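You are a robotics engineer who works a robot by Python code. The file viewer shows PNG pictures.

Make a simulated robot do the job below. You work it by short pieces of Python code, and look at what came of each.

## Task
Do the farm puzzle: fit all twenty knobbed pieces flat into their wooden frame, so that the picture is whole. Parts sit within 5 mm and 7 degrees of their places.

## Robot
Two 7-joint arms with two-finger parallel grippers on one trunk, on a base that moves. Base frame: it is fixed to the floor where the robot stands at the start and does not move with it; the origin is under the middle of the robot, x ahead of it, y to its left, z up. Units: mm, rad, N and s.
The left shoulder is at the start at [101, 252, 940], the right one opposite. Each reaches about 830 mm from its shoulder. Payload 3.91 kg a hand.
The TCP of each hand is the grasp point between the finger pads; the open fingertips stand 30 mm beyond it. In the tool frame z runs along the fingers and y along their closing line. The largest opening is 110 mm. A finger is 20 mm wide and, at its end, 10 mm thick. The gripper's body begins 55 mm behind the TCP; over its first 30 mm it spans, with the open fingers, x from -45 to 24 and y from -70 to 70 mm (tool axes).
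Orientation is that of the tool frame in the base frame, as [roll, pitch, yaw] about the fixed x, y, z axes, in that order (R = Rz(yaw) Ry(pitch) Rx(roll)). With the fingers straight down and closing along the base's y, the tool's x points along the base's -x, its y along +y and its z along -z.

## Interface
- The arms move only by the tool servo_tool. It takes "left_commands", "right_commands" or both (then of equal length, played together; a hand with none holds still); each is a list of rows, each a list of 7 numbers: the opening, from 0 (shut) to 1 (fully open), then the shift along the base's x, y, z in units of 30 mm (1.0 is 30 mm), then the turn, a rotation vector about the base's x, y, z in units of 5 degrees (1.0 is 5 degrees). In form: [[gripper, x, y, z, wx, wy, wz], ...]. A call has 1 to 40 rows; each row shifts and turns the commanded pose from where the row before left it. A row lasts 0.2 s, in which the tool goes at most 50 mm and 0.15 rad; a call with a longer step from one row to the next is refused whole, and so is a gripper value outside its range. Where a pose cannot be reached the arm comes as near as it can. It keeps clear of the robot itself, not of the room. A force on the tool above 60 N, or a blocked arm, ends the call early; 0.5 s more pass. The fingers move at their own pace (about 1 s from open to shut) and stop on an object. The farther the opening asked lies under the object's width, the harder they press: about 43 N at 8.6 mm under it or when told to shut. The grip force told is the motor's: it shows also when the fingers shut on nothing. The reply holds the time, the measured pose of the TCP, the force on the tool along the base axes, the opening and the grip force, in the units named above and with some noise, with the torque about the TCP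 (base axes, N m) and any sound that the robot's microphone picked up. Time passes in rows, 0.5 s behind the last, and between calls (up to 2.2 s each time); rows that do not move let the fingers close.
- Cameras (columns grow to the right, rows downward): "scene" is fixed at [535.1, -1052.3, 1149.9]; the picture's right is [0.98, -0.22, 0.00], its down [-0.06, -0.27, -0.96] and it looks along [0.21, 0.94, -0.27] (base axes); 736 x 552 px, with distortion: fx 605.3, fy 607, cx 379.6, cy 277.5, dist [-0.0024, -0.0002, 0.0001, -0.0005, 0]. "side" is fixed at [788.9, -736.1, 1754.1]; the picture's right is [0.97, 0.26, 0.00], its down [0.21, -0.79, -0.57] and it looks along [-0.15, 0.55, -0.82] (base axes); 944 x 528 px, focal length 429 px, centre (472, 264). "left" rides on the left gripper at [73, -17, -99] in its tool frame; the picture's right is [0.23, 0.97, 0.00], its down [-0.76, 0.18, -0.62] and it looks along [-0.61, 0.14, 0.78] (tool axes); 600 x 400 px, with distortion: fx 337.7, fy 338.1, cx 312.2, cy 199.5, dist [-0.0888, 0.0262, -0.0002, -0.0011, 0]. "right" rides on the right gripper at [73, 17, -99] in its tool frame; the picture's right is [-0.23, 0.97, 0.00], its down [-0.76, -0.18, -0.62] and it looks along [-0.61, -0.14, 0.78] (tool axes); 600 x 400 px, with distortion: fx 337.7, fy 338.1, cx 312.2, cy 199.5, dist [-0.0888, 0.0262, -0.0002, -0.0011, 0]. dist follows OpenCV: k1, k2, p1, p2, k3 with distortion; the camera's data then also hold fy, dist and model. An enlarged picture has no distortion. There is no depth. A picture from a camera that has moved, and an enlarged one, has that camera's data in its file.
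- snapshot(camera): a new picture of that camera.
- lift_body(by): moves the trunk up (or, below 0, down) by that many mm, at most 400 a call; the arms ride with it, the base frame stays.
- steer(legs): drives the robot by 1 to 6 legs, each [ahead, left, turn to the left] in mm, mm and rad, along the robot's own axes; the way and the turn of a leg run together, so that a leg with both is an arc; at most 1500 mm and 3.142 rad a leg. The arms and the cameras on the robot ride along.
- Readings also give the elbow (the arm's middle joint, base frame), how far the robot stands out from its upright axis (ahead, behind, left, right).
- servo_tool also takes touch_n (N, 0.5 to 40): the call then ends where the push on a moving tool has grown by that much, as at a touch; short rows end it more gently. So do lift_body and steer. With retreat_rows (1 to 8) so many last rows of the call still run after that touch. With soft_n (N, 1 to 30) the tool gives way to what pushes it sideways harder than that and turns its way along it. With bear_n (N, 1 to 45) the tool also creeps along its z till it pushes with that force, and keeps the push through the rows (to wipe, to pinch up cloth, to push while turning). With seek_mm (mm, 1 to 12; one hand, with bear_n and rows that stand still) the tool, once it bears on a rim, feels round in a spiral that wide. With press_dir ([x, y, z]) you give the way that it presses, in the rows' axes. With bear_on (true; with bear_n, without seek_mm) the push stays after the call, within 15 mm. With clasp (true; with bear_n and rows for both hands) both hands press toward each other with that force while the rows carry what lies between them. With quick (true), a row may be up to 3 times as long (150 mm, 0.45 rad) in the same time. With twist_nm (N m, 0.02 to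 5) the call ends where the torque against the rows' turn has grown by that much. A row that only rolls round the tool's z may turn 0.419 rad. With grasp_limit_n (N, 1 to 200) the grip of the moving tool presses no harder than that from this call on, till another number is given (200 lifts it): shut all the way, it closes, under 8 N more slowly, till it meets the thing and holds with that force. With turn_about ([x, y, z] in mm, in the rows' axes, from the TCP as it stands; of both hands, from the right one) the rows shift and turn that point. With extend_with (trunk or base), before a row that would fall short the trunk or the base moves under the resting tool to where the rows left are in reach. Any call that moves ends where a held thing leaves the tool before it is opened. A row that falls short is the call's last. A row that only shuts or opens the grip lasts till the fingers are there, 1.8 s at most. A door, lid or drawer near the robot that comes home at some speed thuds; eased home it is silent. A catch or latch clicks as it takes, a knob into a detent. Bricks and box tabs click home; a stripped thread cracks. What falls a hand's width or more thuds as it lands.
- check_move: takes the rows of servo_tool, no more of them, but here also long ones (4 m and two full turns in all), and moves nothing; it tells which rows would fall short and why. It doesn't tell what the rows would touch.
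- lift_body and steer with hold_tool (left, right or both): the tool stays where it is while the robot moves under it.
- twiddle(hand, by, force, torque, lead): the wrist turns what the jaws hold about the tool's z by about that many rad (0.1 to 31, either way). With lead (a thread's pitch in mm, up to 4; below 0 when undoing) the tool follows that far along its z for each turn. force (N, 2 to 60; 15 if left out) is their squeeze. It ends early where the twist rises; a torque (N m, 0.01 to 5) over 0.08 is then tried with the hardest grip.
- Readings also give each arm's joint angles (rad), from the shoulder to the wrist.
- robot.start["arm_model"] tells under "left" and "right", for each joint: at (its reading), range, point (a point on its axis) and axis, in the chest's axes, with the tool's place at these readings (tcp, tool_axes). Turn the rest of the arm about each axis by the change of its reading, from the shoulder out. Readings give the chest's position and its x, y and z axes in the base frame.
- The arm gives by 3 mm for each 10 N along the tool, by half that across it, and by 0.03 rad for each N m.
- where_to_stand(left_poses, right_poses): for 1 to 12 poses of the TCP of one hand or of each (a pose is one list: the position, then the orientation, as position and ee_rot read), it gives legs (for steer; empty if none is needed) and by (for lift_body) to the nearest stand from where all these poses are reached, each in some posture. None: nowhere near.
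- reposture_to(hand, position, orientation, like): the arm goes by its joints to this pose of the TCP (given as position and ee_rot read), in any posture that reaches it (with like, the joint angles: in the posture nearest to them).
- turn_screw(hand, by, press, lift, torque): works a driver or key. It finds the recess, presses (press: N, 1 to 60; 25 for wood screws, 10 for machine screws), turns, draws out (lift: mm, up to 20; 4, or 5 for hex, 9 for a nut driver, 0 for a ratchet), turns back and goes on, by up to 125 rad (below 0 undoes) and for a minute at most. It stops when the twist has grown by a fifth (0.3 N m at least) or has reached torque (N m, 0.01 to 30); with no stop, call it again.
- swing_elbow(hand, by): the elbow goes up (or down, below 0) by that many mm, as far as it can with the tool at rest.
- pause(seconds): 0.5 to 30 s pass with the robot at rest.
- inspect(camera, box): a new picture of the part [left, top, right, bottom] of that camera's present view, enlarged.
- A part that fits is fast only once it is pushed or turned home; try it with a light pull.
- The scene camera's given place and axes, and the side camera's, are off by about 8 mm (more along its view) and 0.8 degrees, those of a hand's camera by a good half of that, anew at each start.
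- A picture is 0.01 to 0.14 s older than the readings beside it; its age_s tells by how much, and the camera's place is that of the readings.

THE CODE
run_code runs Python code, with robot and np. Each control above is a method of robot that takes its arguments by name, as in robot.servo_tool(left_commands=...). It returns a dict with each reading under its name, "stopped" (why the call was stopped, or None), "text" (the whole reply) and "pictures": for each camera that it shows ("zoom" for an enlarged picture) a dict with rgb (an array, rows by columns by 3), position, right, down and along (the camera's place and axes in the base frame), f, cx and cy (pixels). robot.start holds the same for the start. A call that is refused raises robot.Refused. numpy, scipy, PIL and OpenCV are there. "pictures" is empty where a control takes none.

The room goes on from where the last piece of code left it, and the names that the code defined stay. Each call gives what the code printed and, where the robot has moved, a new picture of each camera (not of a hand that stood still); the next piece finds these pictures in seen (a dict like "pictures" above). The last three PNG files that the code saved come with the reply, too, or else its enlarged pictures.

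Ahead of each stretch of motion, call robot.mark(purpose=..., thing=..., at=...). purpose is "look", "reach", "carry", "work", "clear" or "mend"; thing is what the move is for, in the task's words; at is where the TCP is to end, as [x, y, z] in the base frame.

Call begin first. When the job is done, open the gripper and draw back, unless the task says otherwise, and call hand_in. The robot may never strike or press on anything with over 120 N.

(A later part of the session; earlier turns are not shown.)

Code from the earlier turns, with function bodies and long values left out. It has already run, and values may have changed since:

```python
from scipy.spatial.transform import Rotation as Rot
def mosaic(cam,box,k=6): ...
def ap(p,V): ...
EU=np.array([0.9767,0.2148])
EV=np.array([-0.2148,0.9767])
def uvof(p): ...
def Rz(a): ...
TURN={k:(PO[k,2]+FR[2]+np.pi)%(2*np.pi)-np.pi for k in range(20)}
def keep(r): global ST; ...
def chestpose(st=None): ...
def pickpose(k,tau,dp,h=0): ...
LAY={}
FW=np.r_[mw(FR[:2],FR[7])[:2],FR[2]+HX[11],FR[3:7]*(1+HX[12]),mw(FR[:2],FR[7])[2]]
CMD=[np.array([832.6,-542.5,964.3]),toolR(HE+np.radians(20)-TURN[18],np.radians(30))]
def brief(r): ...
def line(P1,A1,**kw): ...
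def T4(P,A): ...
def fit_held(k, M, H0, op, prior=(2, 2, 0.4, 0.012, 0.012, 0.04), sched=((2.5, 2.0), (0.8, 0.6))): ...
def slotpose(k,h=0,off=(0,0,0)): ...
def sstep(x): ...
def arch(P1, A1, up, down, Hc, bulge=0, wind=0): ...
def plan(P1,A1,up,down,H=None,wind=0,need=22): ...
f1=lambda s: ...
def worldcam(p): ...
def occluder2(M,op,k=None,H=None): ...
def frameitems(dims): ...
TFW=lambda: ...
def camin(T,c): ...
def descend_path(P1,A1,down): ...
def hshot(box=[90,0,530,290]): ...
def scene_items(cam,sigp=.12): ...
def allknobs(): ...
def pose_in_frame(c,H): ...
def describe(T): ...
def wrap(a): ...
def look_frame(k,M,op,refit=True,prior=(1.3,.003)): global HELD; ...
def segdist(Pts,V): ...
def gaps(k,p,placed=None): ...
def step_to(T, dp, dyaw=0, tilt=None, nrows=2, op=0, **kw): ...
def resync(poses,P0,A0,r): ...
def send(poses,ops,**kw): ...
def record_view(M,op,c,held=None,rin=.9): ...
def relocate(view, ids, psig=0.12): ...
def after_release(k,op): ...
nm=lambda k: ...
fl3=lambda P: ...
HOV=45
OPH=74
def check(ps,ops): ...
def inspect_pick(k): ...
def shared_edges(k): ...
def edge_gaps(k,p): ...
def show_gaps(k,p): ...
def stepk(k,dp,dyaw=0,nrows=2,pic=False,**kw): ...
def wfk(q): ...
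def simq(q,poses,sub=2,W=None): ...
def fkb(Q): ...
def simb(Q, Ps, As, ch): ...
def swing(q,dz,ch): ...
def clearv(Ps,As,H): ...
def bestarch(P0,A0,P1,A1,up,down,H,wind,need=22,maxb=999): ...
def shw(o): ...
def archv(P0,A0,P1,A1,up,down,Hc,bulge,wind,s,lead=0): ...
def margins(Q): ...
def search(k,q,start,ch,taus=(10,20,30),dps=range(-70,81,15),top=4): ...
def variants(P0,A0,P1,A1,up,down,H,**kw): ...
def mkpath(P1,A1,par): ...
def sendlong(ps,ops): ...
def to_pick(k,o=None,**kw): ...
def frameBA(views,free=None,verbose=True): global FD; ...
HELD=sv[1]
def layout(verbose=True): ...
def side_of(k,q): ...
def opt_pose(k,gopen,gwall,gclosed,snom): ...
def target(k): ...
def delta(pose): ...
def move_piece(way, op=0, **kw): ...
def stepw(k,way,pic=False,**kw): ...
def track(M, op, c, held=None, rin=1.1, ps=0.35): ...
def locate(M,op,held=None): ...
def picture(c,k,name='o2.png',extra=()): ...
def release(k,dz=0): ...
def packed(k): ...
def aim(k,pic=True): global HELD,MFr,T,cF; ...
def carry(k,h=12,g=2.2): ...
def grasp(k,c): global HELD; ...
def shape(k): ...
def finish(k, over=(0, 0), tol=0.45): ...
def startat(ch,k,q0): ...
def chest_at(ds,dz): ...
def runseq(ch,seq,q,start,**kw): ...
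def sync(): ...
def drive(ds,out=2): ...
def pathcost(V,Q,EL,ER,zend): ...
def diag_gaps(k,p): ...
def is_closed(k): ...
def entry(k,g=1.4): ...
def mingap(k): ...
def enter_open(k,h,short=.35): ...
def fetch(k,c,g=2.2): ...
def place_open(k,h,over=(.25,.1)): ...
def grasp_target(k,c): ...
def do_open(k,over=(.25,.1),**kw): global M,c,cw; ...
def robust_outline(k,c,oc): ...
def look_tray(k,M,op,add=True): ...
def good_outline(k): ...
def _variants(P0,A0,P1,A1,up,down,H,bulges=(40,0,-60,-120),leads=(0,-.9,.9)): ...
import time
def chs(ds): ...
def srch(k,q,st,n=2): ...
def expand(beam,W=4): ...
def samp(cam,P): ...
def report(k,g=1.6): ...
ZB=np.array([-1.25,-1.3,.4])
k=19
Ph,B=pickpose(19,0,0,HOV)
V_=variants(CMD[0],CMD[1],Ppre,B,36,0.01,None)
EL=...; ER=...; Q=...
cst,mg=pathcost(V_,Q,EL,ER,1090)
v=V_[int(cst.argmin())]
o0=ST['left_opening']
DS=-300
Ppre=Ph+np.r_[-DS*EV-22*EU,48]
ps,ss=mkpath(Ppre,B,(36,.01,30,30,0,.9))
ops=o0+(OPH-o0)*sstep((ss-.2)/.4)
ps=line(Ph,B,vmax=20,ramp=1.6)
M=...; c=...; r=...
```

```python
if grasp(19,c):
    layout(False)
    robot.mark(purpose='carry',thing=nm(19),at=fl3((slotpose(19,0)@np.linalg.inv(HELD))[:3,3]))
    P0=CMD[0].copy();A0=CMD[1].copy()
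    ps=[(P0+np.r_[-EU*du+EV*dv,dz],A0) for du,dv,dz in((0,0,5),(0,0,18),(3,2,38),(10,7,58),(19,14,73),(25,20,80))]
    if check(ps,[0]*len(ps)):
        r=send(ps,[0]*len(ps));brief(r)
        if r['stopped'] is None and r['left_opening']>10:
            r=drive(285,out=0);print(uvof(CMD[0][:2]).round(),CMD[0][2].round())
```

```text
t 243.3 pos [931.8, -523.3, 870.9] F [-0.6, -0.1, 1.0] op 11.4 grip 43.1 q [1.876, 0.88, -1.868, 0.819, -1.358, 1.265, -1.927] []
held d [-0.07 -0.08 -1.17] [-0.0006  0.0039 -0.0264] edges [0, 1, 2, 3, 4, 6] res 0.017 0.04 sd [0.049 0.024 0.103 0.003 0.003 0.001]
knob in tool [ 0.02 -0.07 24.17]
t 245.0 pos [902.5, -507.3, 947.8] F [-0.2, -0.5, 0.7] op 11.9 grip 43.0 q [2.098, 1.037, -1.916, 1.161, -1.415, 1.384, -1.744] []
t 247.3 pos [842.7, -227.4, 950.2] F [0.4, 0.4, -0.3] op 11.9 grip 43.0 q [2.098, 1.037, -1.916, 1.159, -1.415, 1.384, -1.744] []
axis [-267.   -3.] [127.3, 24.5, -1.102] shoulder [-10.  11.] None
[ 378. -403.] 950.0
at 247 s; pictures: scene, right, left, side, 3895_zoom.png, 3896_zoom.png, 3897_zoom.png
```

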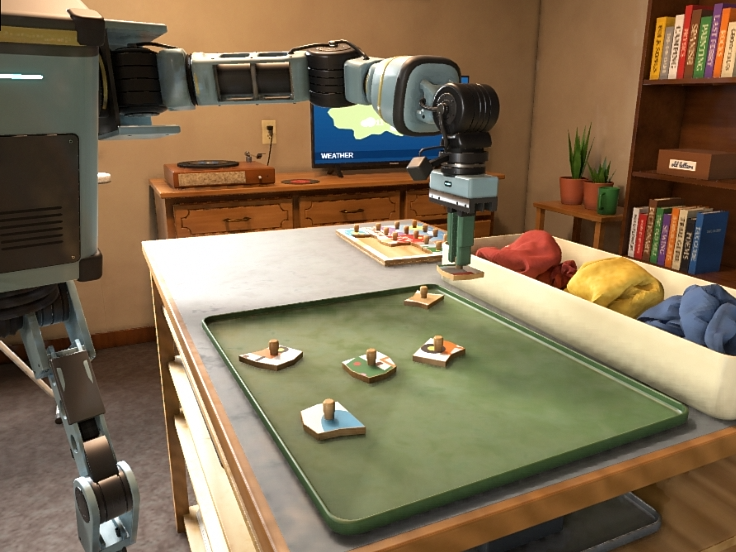

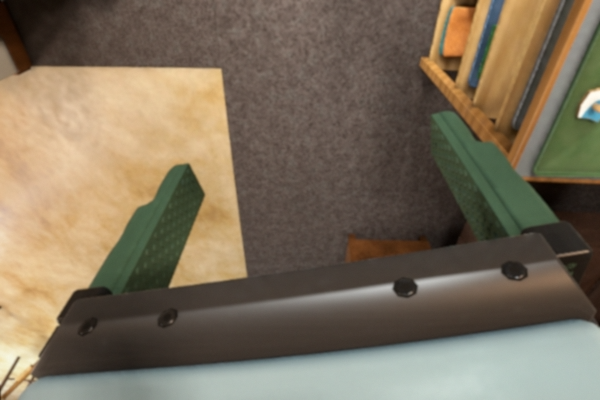

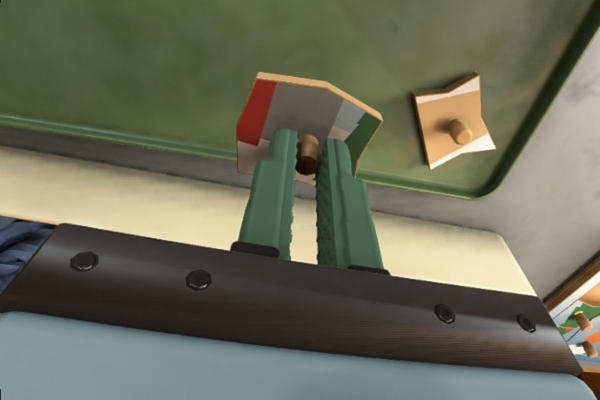

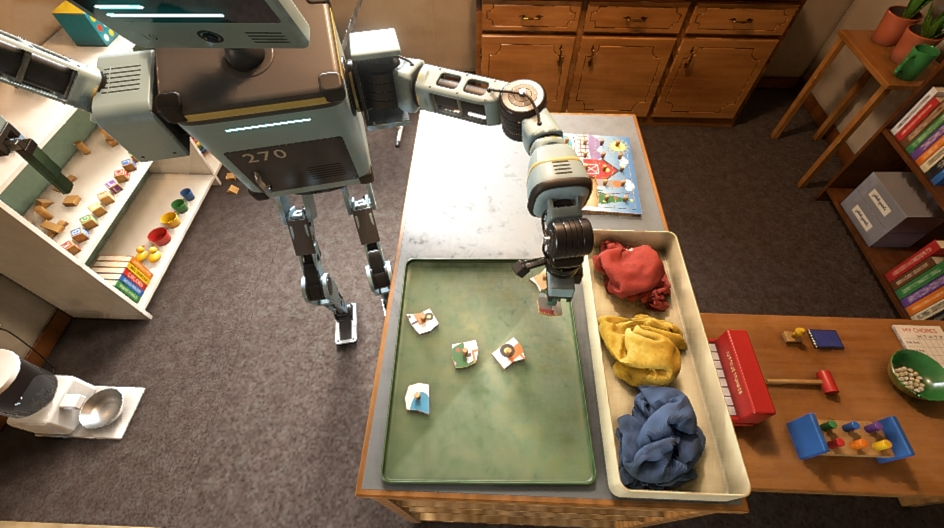

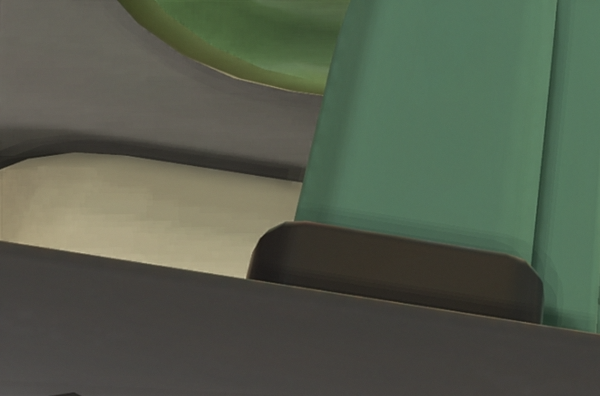

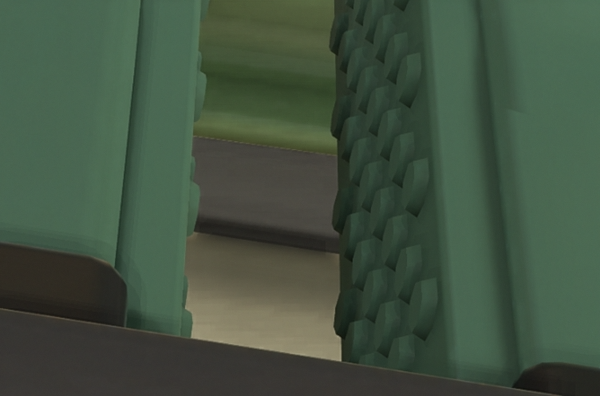

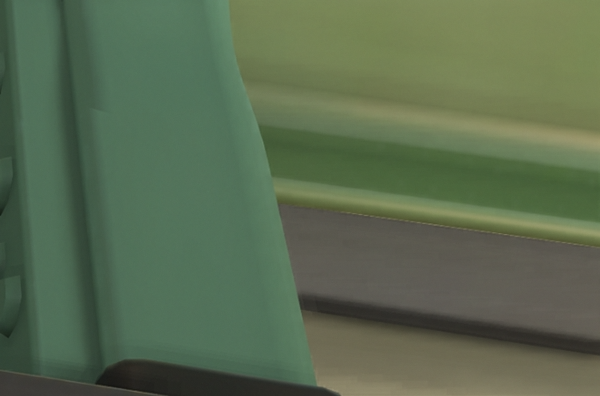

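```python
def carry(k,h=12,g=2.2,up=45):
    tg=entry(k,g);Tt=T4(np.r_[ap(FW[:3],tg[:2]),FW[7]+h]+ZB,Rz(tg[2]+FW[2]))@np.linalg.inv(HELD)
    V=variants(CMD[0],CMD[1],Tt[:3,3],Tt[:3,:3],up,42,HELD)
    Q,EL,ER=simb(np.tile(np.array(ST['left_joint angles'],float),(len(V),1)),np.array([v['Ps'] for v in V]),np.array([v['As'] for v in V]),chestpose());cst,mg=pathcost(V,Q,EL,ER,1070);v=V[int(cst.argmin())]
    ps,ss=mkpath(Tt[:3,3],Tt[:3,:3],v['par']+(v['lead'],))
    ps=ps[:-1]+[(ps[-1][0]+[0,0,2.5],ps[-1][1]),ps[-1]]
    print('bin clearance',clearv(np.array([p_[0] for p_ in ps]),np.array([p_[1] for p_ in ps]),HELD).min().round(),'margins',mg[int(cst.argmin())].round(2))
    if mg[int(cst.argmin())].min()<.05: print('poor carry');return False
    robot.mark(purpose='carry',thing=nm(k),at=fl3(Tt[:3,3]-[0,0,h]))
    r=sendlong(ps,[0]*len(ps))
    if r is None: return False
    brief(r);return r['stopped'] is None
M2=mosaic('left',[190,40,430,270]);HELD=fit_held(19,M2,HELD,ST['left_opening'],prior=(1,1,.3,.01,.01,.04))
ZB=np.array([-.7,-1.,.4])
if carry(19,h=12.5,up=2):
    out=aim(19);report(19)
```

```text
held d [-0.05 -0.04 -0.1 ] [-0.0007  0.0031 -0.0178] edges [0, 1, 2, 3, 4, 6] res 0.009 0.02 sd [0.051 0.025 0.1   0.004 0.003 0.002]
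path (2, 42, 40, 40, 1, 0) turn 183 rows 27 margin 0.34 elbow 1111.0
bin clearance 27.0 margins [0.55 0.53 0.55 0.79 1.1  0.33 1.26]
t 253.3 pos [896.1, 239.1, 883.5] F [-0.2, 0.4, -0.6] op 11.9 grip 43.2 q [2.37, 2.028, -2.016, 1.272, -1.714, 1.442, 0.648] []
held d [-0.02 -0.02 -0.03] [ 0.0007  0.0005 -0.0006] edges [0, 1, 2, 3, 4, 6] res 0.005 0.01 sd [0.043 0.024 0.085 0.003 0.002 0.001]
tracked {2: ([0.06, 0.66], 0.07), 5: ([0.25, 0.73], 0.04), 0: ([-0.16, 0.73], 0.05), 11: ([0.11, 0.66], 0.07)} of [15, 2, 5, 7, 0, 11] res 0.049 0.51
to target [2.79 4.06] 0.03 h 10.53 tilt [-0.0096  0.0073] gaps {2: 5.17, 5: 2.12, 7: 2.4, 11: 3.37} act-cmd [ 0.88  0.26 -2.34] 0.08
now [(5, [2.17, 2.12]), (5, [3.63, 3.6]), (11, [4.67, 4.57]), (11, [3.51, 3.36])]
entry [0.93 2.03] -0.05 [(5, [1.64, 1.58]), (5, [2.33, 2.28]), (11, [2.55, 2.44]), (11, [1.76, 1.58])]
at 253 s; pictures: scene, left, side, o2.png
```

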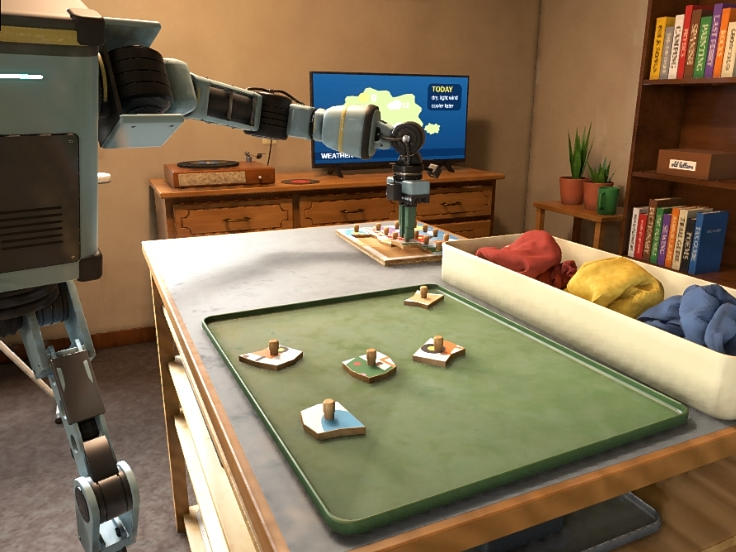

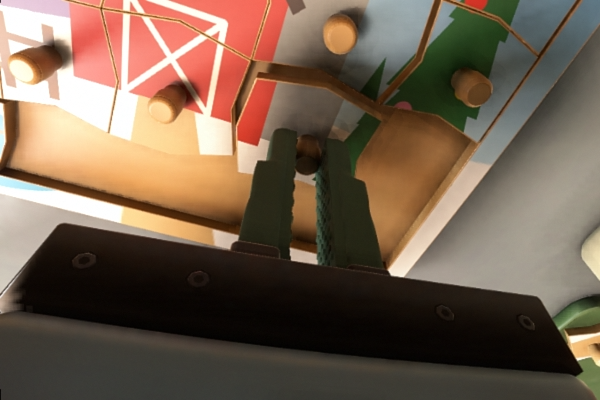

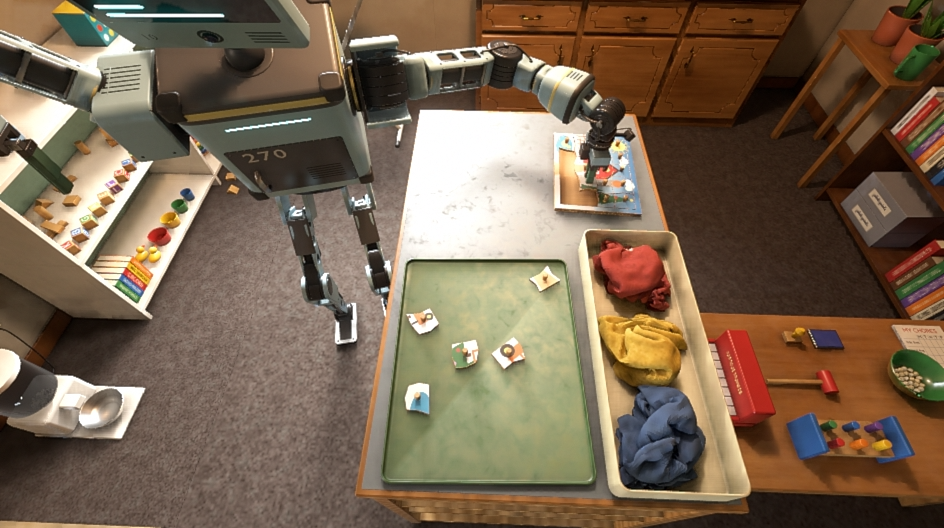

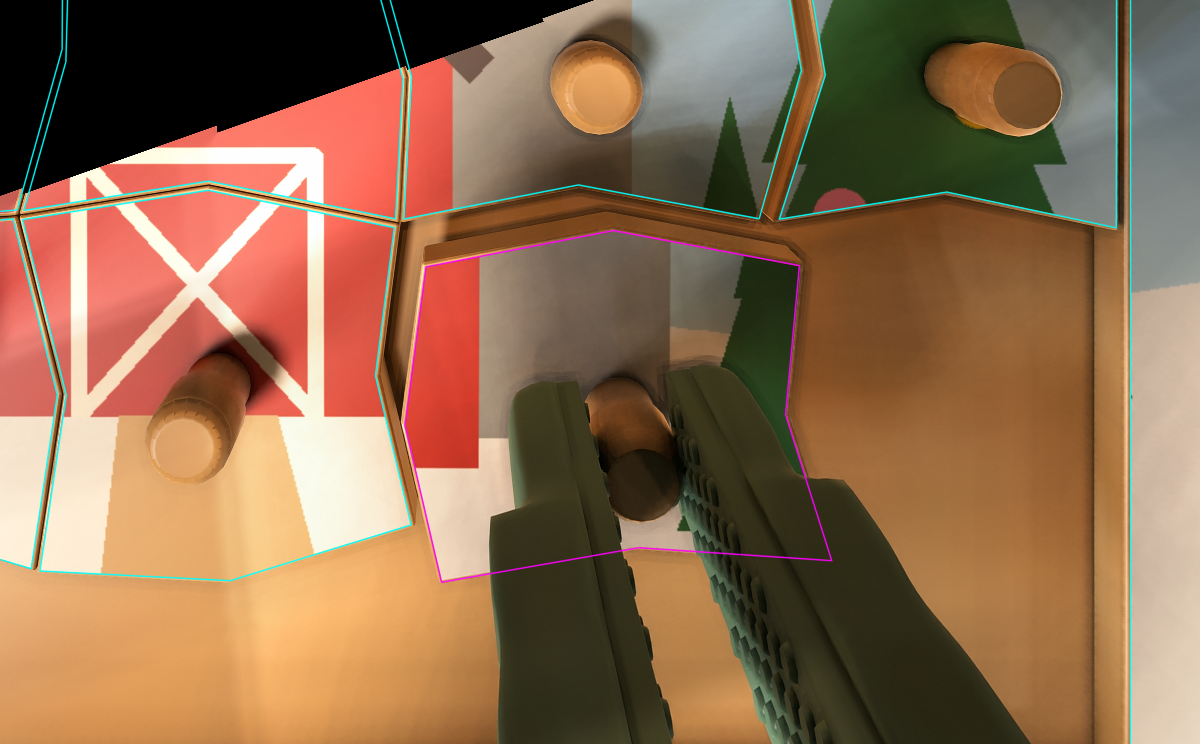

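```python
BIAS=np.array([.6,.4,0])
cw=place_open(19,out[1]);print(cw is not None)
```

```text
t 254.5 pos [897.4, 243.4, 874.7] F [0.9, 0.3, -0.3] op 11.9 grip 42.9 q [2.412, 2.028, -2.063, 1.241, -1.726, 1.428, 0.627] []
held d [ 0.   -0.   -0.01] [ 0.0003  0.0002 -0.0001] edges [0, 1, 2, 3, 4, 6] res 0.004 0.01 sd [0.043 0.024 0.085 0.003 0.002 0.001]
tracked {11: ([0.04, 0.18], -0.05)} of [15, 2, 5, 7, 0, 11] res 0.05 0.47
to target [0.92 0.37] 0.04 h 1.57 tilt [-0.0086  0.0067] gaps {2: 1.12, 5: 0.98, 7: 2.96, 11: 0.2} act-cmd [ 0.17  0.5  -2.97] 0.01
cmd [ 2.6   3.63 -8.33] 0.03 act [ 1.89  3.87 -8.96] -0.04
t 255.4 pos [897.6, 243.8, 874.1] F [-1.1, -1.4, 1.6] op 11.8 grip 43.0 q [2.414, 2.023, -2.068, 1.229, -1.721, 1.424, 0.621] []
held d [ 0.01  0.   -0.  ] [ 0.0001 -0.     -0.    ] edges [0, 1, 2, 3, 4, 6] res 0.004 0.01 sd [0.043 0.024 0.085 0.003 0.002 0.001]
tracked {} of [15, 2, 5, 7, 0, 11] res 0.055 0.46
to target [-0.22  0.05] -0.06 h 0.78 tilt [-0.0069  0.0089] gaps {2: 0.09, 5: -0.15, 7: 3.24, 11: 0.18} act-cmd [ 0.41  0.46 -2.13] 0.06
cmd [ 0.93  0.37 -1.62] 0.04 act [ 1.17  0.33 -0.79] 0.09
t 256.0 pos [897.6, 244.1, 873.7] F [-1.1, -0.6, 0.9] op 26.6 grip 0.1 q [2.412, 2.023, -2.068, 1.23, -1.721, 1.424, 0.623] []
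tracked {19: ([-0.31, -0.04], -0.05)} of [15, 2, 5, 7, 0, 11, 19] res 0.059 0.48
released 19 off nominal [1.55 2.93] 0.04 [(5, [0.18, 0.18]), (5, [0.17, 0.18]), (11, [0.33, 0.25]), (11, [0.24, 0.11])]
True
at 256 s; pictures: scene, left, side, o3.png
```

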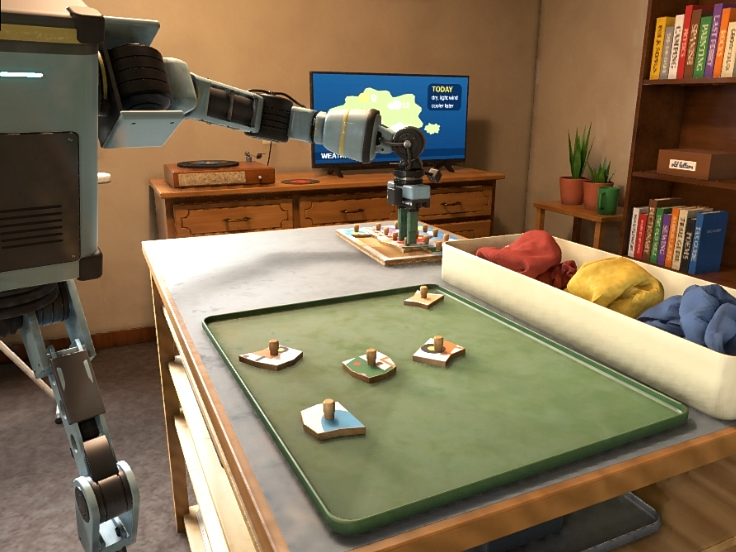

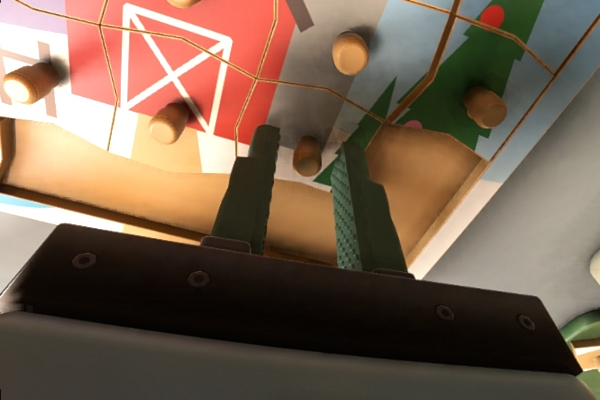

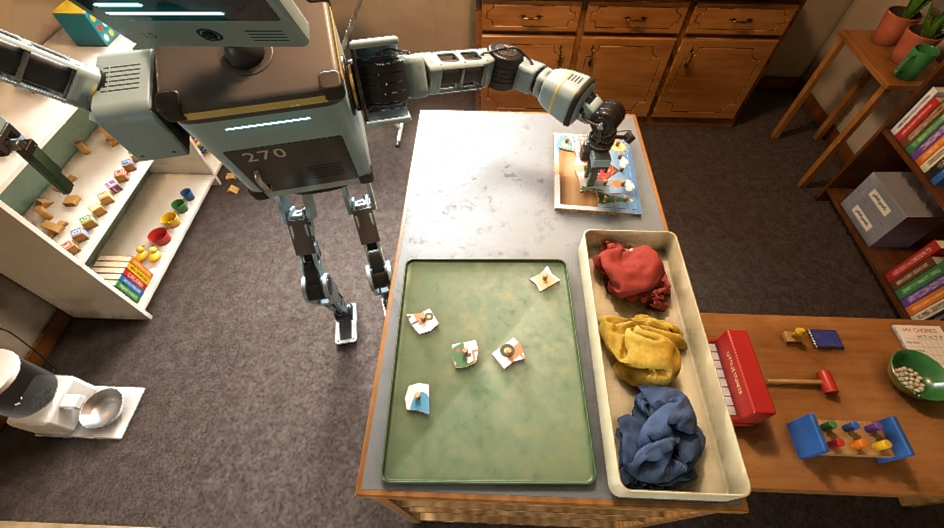

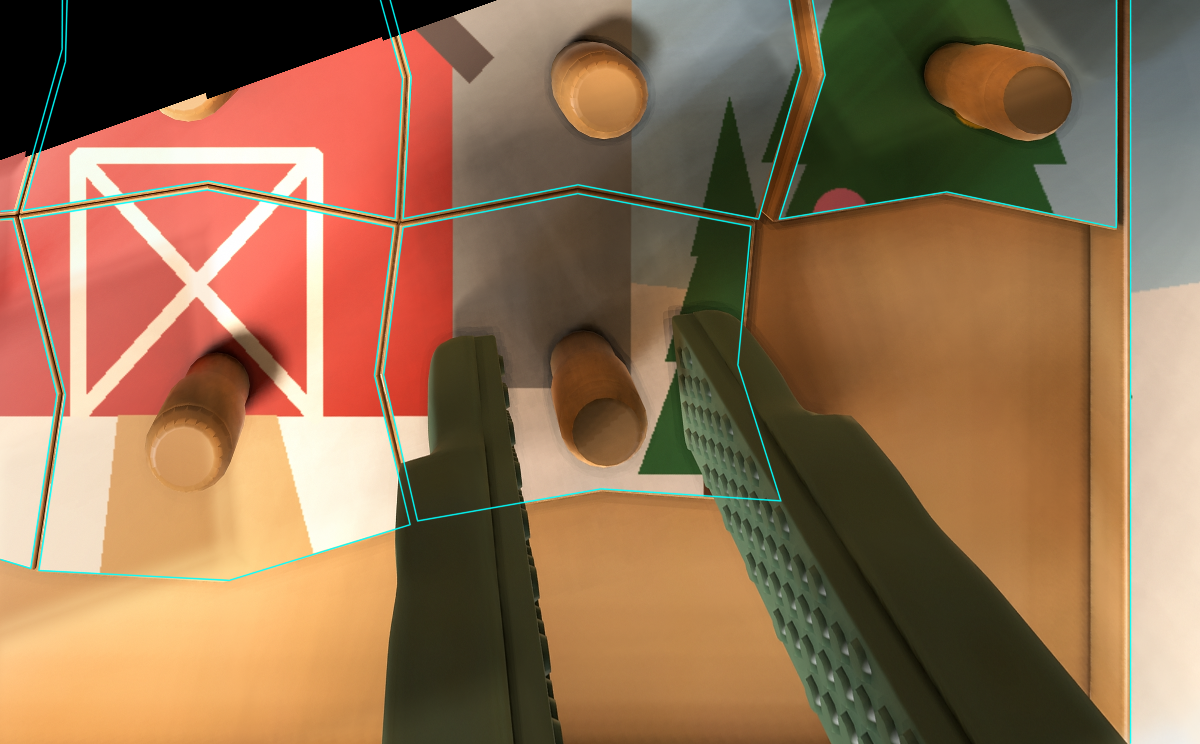

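```python
ZB=np.array([-.7,-.7,1.0]);BIAS=np.array([.4,.4,0])
ch0=chestpose();q0=np.array(ST['left_joint angles'],float);t0=time.time()
beam=[(0,[],q0,(CMD[0].copy(),CMD[1].copy()))]
for lv in range(5):
    beam=expand(beam,4);print(lv,round(time.time()-t0),[(round(b[0],1),[k for k,_ in b[1]]) for b in beam])
for k,o in beam[0][1]: print(k,shw(o))
```

```text
0 9 [(-0.1, [9]), (-0.1, [12]), (-0.1, [9]), (0.2, [12])]
1 29 [(-0.0, [9, 12]), (0.1, [9, 12]), (0.1, [12, 3]), (0.2, [12, 9])]
2 40 [(-0.2, [12, 3, 4]), (-0.2, [12, 3, 4]), (-0.1, [12, 3, 9]), (-0.0, [12, 3, 9])]
3 57 [(-0.4, [12, 3, 9, 4]), (-0.4, [12, 3, 9, 4]), (-0.3, [12, 3, 4, 9]), (-0.2, [12, 3, 4, 9])]
4 63 [(-0.5, [12, 3, 9, 4, 10]), (-0.5, [12, 3, 9, 4, 10]), (-0.4, [12, 3, 9, 4, 10]), (-0.4, [12, 3, 9, 4, 10])]
12 {'tau': 30, 'dp': 60, 'go': (36, 15, 15, 0, 0, 0), 'back': (45, 50, 15, -60, 0, 0), 'turn': (-113, 171), 'cb': 263, 'margin': 0.19, 'j': 2, 'ez': (1067, 1067), 'j4': (1.25, 1.71), 'cost': 2.44}
3 {'tau': 30, 'dp': -120, 'go': (36, 15, 40, 0, 0, 0.9), 'back': (45, 50, 15, 40, 0, 0.9), 'turn': (-53, -127), 'cb': 54, 'margin': 0.2, 'j': 2, 'ez': (1072, 1101), 'j4': (1.76, 0.99), 'cost': 2.36}
9 {'tau': 30, 'dp': 0, 'go': (36, 15, 15, 40, 0, -0.9), 'back': (45, 50, 15, 40, 0, -0.9), 'turn': (-43, 163), 'cb': 138, 'margin': 0.27, 'j': 2, 'ez': (1103, 1103), 'j4': (1.03, 1.77), 'cost': 2.15}
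4 {'tau': 30, 'dp': 20, 'go': (36, 15, 115, -120, 0, 0), 'back': (45, 50, 15, -60, 0, 0), 'turn': (-124, 144), 'cb': 251, 'margin': 0.24, 'j': 4, 'ez': (1106, 1119), 'j4': (1.96, 1.93), 'cost': 1.98}
10 {'tau': 30, 'dp': 20, 'go': (36, 15, 15, 0, 0, 0.9), 'back': (45, 50, 15, 40, 0, 0), 'turn': (-47, 47), 'cb': 134, 'margin': 0.29, 'j': 2, 'ez': (1118, 1118), 'j4': (1.42, 1.94), 'cost': 1.45}
at 256 s; pictures: none, as the robot has not moved
```

```python
SEQ=beam[0][1]
def pick_part(k,o=None,**kw):
    global M,c
    if not to_pick(k,o,**kw): return False
    M,c=inspect_pick(k);layout();e=entry(k,1.8)
    print(good_outline(k),is_closed(k),(e-LAY['PO'][k]).round(2),show_gaps(k,e));return good_outline(k)
ok=pick_part(12,SEQ[0][1])
```

```text
12 {'tau': 30, 'dp': 60, 'go': (36, 15, 15, 0, 0, 0), 'back': (45, 50, 15, -60, 0, 0), 'turn': (-113, 171), 'cb': 263, 'margin': 0.19, 'j': 2, 'ez': (1067, 1067), 'j4': (1.25, 1.71), 'cost': 2.44}
path (36, 15, 15, 0, 0, 0) turn -113 rows 21 margin 0.4 elbow 1114.0
t 260.7 pos [611.0, -473.9, 909.3] F [-0.5, 0.9, 0.2] op 73.2 grip 0.1 q [1.986, 0.611, -1.929, 1.311, -1.504, 0.716, 0.086] []
pnp [ 0.15 -0.23 -0.2 ] [-0.0005 -0.0005  0.0008] 7 0.075 knob moved [ 0.06 -0.03] seen-model [ 0.02 -0.14] [(25, 0.1, 0.06), (29, -0.11, 0.04), (28, 0.1, -0.04), (26, -0.07, 0.21), (28, 0.03, 0.01), (74, 0.05, -0.15), (25, -0.06, 0.0)]
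cam-cmd [ 0.47 -0.58 -1.54] [ 0.0022  0.0032 -0.0008] seen-cmd [ 0.66 -0.89 -1.76] [0.0016 0.0027 0.    ]
layout W,H,inset [211.785 299.352   1.021] bias -0.057 rms 0.8
True (True, False) [ 0.7  -0.92 -0.  ] [(0, [1.21, 1.19]), (0, [2.35, 2.37]), (6, [1.8, 1.9]), (6, [1.72, 1.78]), ('near', [1.09, 1.07])]
at 261 s; pictures: scene, left, side, o1.png
```

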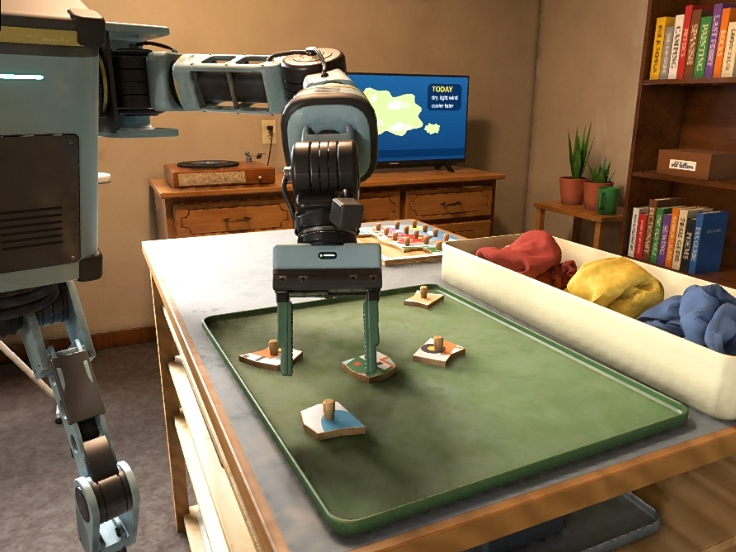

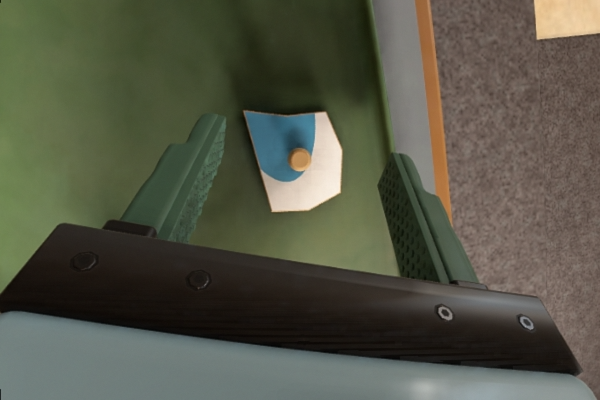

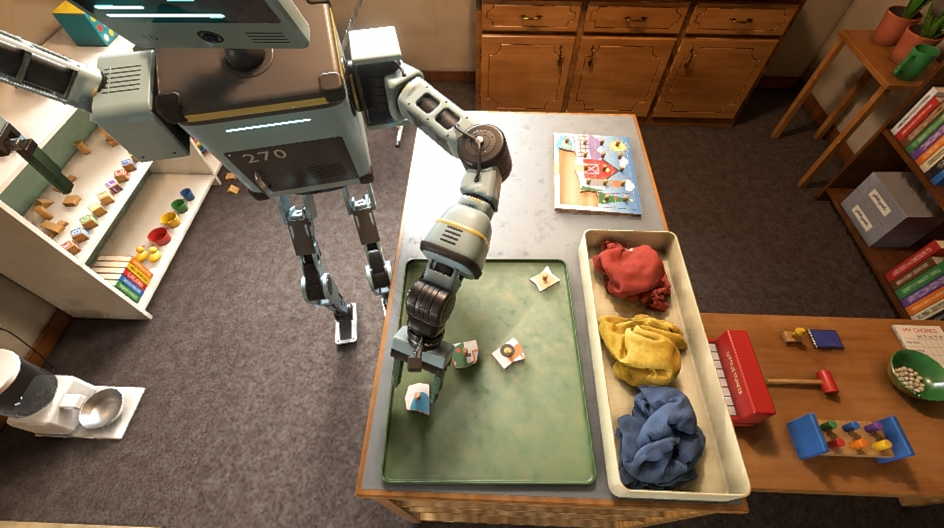

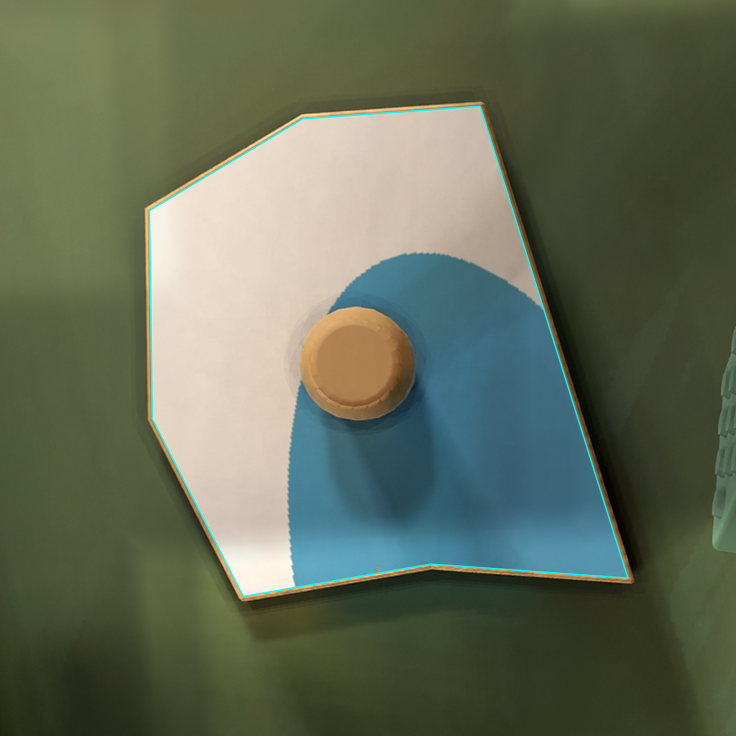

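```python
out=fetch(12,c,g=1.7);report(12)
```

```text
t 262.4 pos [609.5, -474.3, 866.1] F [-0.2, -0.6, -0.2] op 11.5 grip 43.0 q [1.904, 0.583, -1.934, 1.255, -1.529, 0.653, 0.072] []
held d [ 0.12  0.43 -0.2 ] [ 0.0001 -0.0002 -0.0011] edges [1, 2, 3, 4, 5, 6] res 0.009 0.02 sd [0.039 0.028 0.125 0.004 0.004 0.001]
knob in tool [-0.49 -0.05 22.96]
path (45, 42, 15, -60, 0, 0) turn 171 rows 27 margin 0.22 elbow 1091.0
bin clearance 30.0 margins [0.63 0.22 0.42 0.28 0.51 0.32 1.16]
t 268.4 pos [820.3, 341.2, 878.9] F [0.5, 0.5, -1.0] op 11.5 grip 42.9 q [2.279, 2.327, -1.984, 1.721, -2.314, 1.56, 1.866] []
held d [ 0.01  0.1  -0.02] [0.0002 0.     0.0006] edges [1, 2, 3, 4, 5, 6] res 0.01 0.03 sd [0.038 0.028 0.096 0.004 0.004 0.001]
tracked {18: ([-0.03, -0.15], -0.21), 16: ([0.34, 0.0], -0.07), 14: ([0.28, 0.08], -0.01), 15: ([-0.0, -0.49], 0.0), 2: ([0.19, -0.64], -0.05), 5: ([0.13, -0.71], 0.08), 0: ([-0.03, -0.6], -0.23), 11: ([0.14, -0.53], -0.09), 6: ([0.1, 0.21], -0.11), 19: ([0.08, -0.65], -0.02)} of [18, 17, 16, 14, 15, 13, 1, 2, 5, 8, 0, 11, 6, 19] res 0.042 0.32
to target [-0.23  3.55] -0.07 h 10.97 tilt [ 0.0007 -0.0065] gaps {'near': 1.41, 8: 4.15, 0: 0.39, 11: 0.62, 6: 3.35} act-cmd [ 1.17 -1.08 -2.01] 0.0
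now [(0, [0.38, 0.48]), (0, [2.16, 2.29]), (6, [3.55, 3.7]), (6, [3.35, 3.46]), ('near', [1.42, 1.43])]
entry [-0.23  2.02] -0.04 [(0, [1.2, 1.28]), (0, [2.06, 2.17]), (6, [1.59, 1.73]), (6, [1.55, 1.65]), ('near', [1.21, 1.19])]
at 268 s; pictures: scene, left, side, o2.png
```

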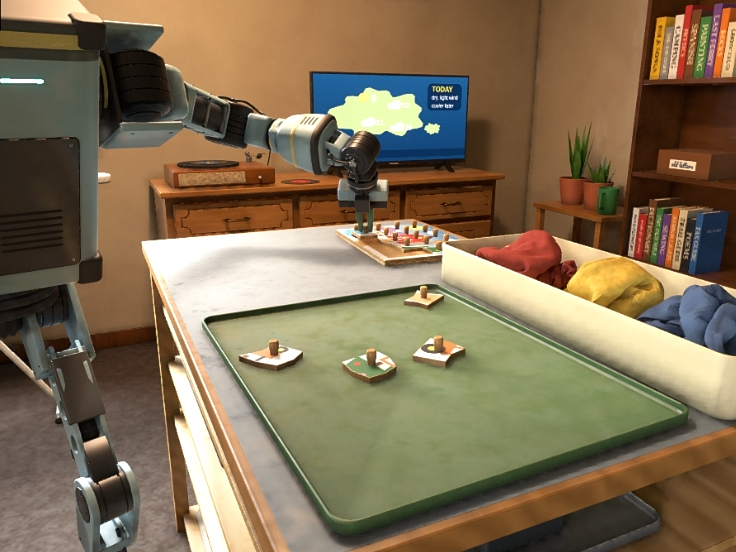

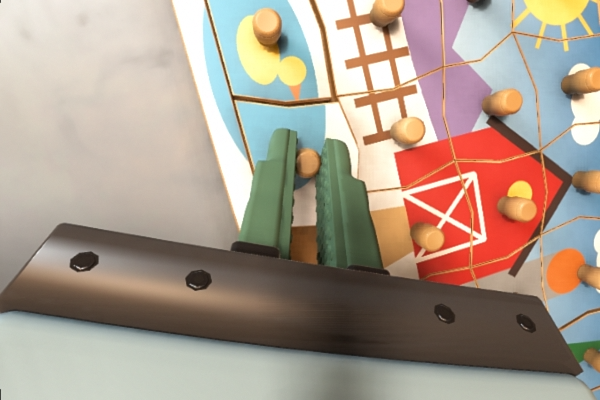

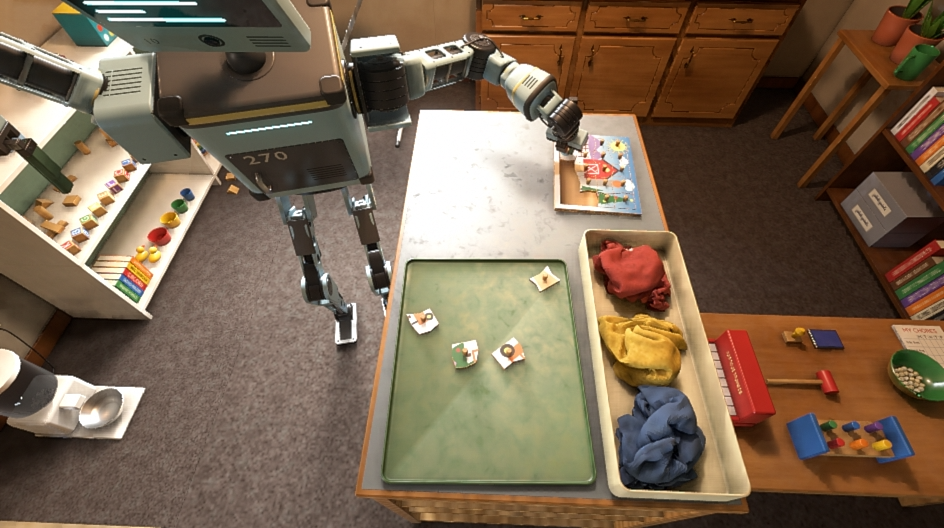

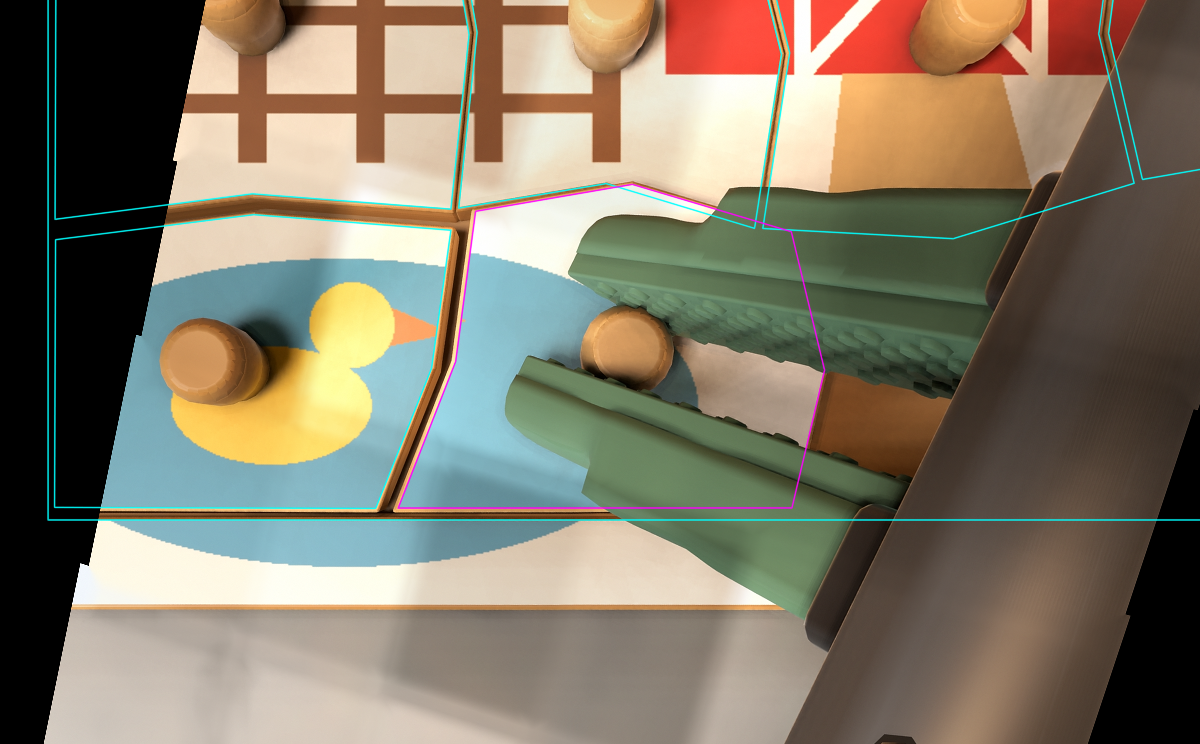

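```python
out=stepw(12,[((-.05,1.1,-.6),0),((-.05,1.9,-1.3),0)],touch_n=5,pic=True);report(12)
```

```text
t 269.3 pos [820.0, 341.4, 878.8] F [0.8, 0.1, 0.4] op 11.5 grip 43.2 q [2.276, 2.33, -1.986, 1.719, -2.314, 1.555, 1.862] []
held d [ 0.   -0.   -0.01] [0.0002 0.     0.0001] edges [1, 2, 3, 4, 5, 6] res 0.009 0.04 sd [0.038 0.028 0.096 0.004 0.004 0.001]
tracked {} of [18, 17, 16, 14, 13, 1, 2, 5, 8, 0, 11, 6, 19] res 0.043 0.35
to target [-0.01  1.29] -0.06 h 9.8 tilt [ 0.0014 -0.0062] gaps {'near': 1.22, 8: 2.39, 0: 1.25, 11: 1.49, 6: 1.32} act-cmd [ 1.01 -0.68 -1.87] -0.02
cmd [-0.05  1.9  -1.3 ] 0.0 act [-0.21  2.3  -1.16] -0.02
now [(0, [1.25, 1.35]), (0, [2.01, 2.13]), (6, [1.33, 1.49]), (6, [1.32, 1.44]), ('near', [1.22, 1.22])]
entry [-0.02 -0.25] -0.02 [(0, [1.2, 1.29]), (0, [2.07, 2.18]), (6, [1.59, 1.73]), (6, [1.55, 1.66]), ('near', [1.22, 1.2])]
at 269 s; pictures: scene, side, o2.png
```

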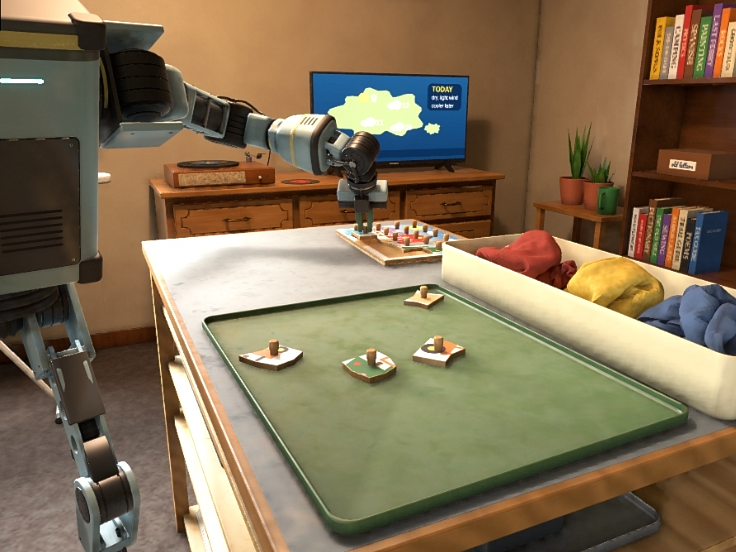

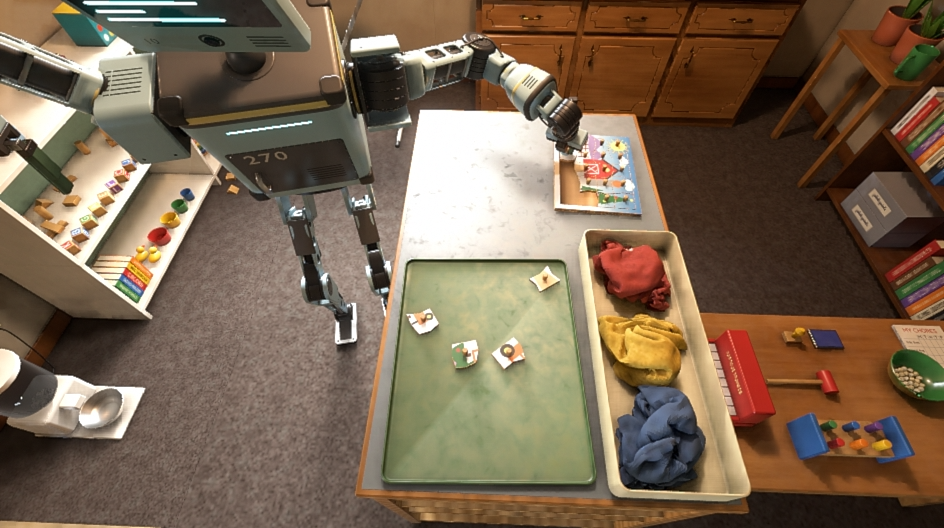

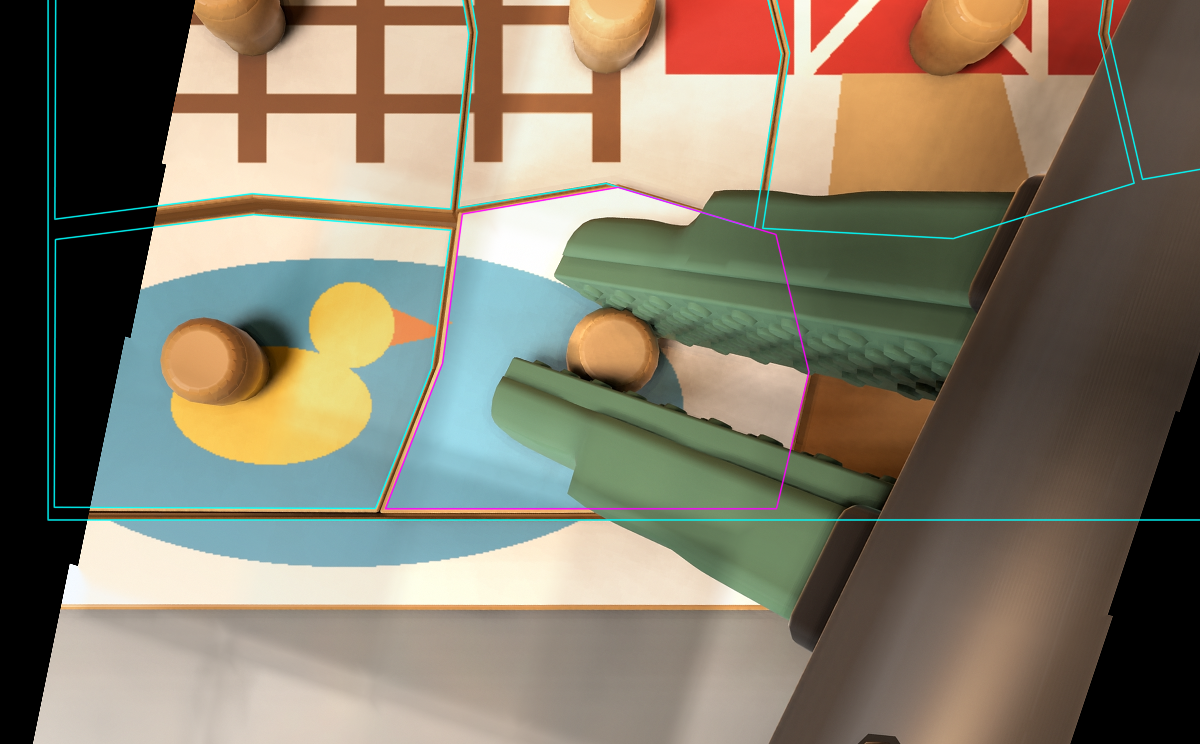

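```python
def lower(k,h,side=(0,.8),first=(0,0),yaw=0):
    f=np.array(first,float);s=np.array(side,float)
    return stepw(k,[((*f,8.6-h),yaw*.6),((*f,6.2-h),yaw),((*(f+s*.5),4-h),yaw),((*(f+s),2.2-h),yaw)],touch_n=5)
out=lower(12,out[1],side=(0,.8),first=(.15,0));report(12)
if out[1]<5: cw=finish(12,over=(0,.15))
```

```text
t 270.6 pos [819.2, 343.3, 870.3] F [0.0, 0.2, -0.2] op 11.5 grip 43.2 q [2.281, 2.328, -2.011, 1.707, -2.32, 1.534, 1.871] []
held d [-0.01 -0.    0.  ] [0.0001 0.0001 0.0003] edges [1, 2, 3, 4, 5, 6] res 0.009 0.04 sd [0.038 0.028 0.096 0.004 0.004 0.001]
tracked {} of [18, 17, 16, 14, 13, 1, 2, 5, 8, 0, 11, 6, 19] res 0.046 0.32
to target [-0.05  0.58] -0.08 h 2.11 tilt [ 0.0008 -0.0068] gaps {'near': 1.26, 8: 2.02, 0: 1.52, 11: 1.65, 6: 0.61} act-cmd [ 0.9  -0.79 -1.97] -0.02
cmd [ 0.15  0.8  -7.6 ] 0.0 act [ 0.05  0.69 -7.69] 0.01
now [(0, [1.52, 1.62]), (0, [1.95, 2.07]), (6, [0.62, 0.78]), (6, [0.65, 0.77]), ('near', [1.26, 1.27])]
entry [-0.01 -0.97] -0.03 [(0, [1.26, 1.35]), (0, [2.13, 2.24]), (6, [1.6, 1.75]), (6, [1.55, 1.66]), ('near', [1.27, 1.25])]
t 271.3 pos [819.9, 343.8, 869.7] F [0.3, -0.8, 0.6] op 11.5 grip 42.9 q [2.279, 2.33, -2.012, 1.709, -2.32, 1.529, 1.869] []
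held d [ 0.  0. -0.] [0.0002 0.0001 0.0001] edges [1, 2, 3, 4, 5, 6] res 0.009 0.04 sd [0.038 0.028 0.096 0.004 0.004 0.001]
tracked {} of [18, 17, 16, 14, 13, 1, 2, 5, 8, 0, 11, 6, 19] res 0.046 0.35
to target [ 0.38 -0.21] 0.02 h 1.35 tilt [ 0.0005 -0.0048] gaps {'near': 0.78, 8: 2.25, 0: 2.22, 11: 2.34, 6: -0.01} act-cmd [ 0.43 -0.57 -0.57] -0.02
cmd [ 0.    0.58 -2.16] -0.08 act [-0.46  0.8  -0.76] -0.07
t 271.8 pos [819.7, 343.8, 869.2] F [0.9, -0.1, 3.8] op 11.5 grip 42.9 q [2.281, 2.33, -2.014, 1.707, -2.321, 1.527, 1.873] []
t 272.6 pos [819.6, 344.3, 867.0] F [0.2, -0.4, -0.3] op 26.3 grip 0.0 q [2.281, 2.33, -2.018, 1.707, -2.323, 1.525, 1.874] []
tracked {} of [18, 17, 16, 14, 13, 1, 2, 5, 8, 0, 11, 6, 19, 12] res 0.046 0.3
released 12 off nominal [0.33 1.18] 0.07 [(0, [2.14, 2.34]), (0, [2.39, 2.6]), (6, [0.1, 0.2]), (6, [0.27, 0.32]), ('near', [0.67, 0.73])]
at 273 s; pictures: scene, left, side, o3.png
```

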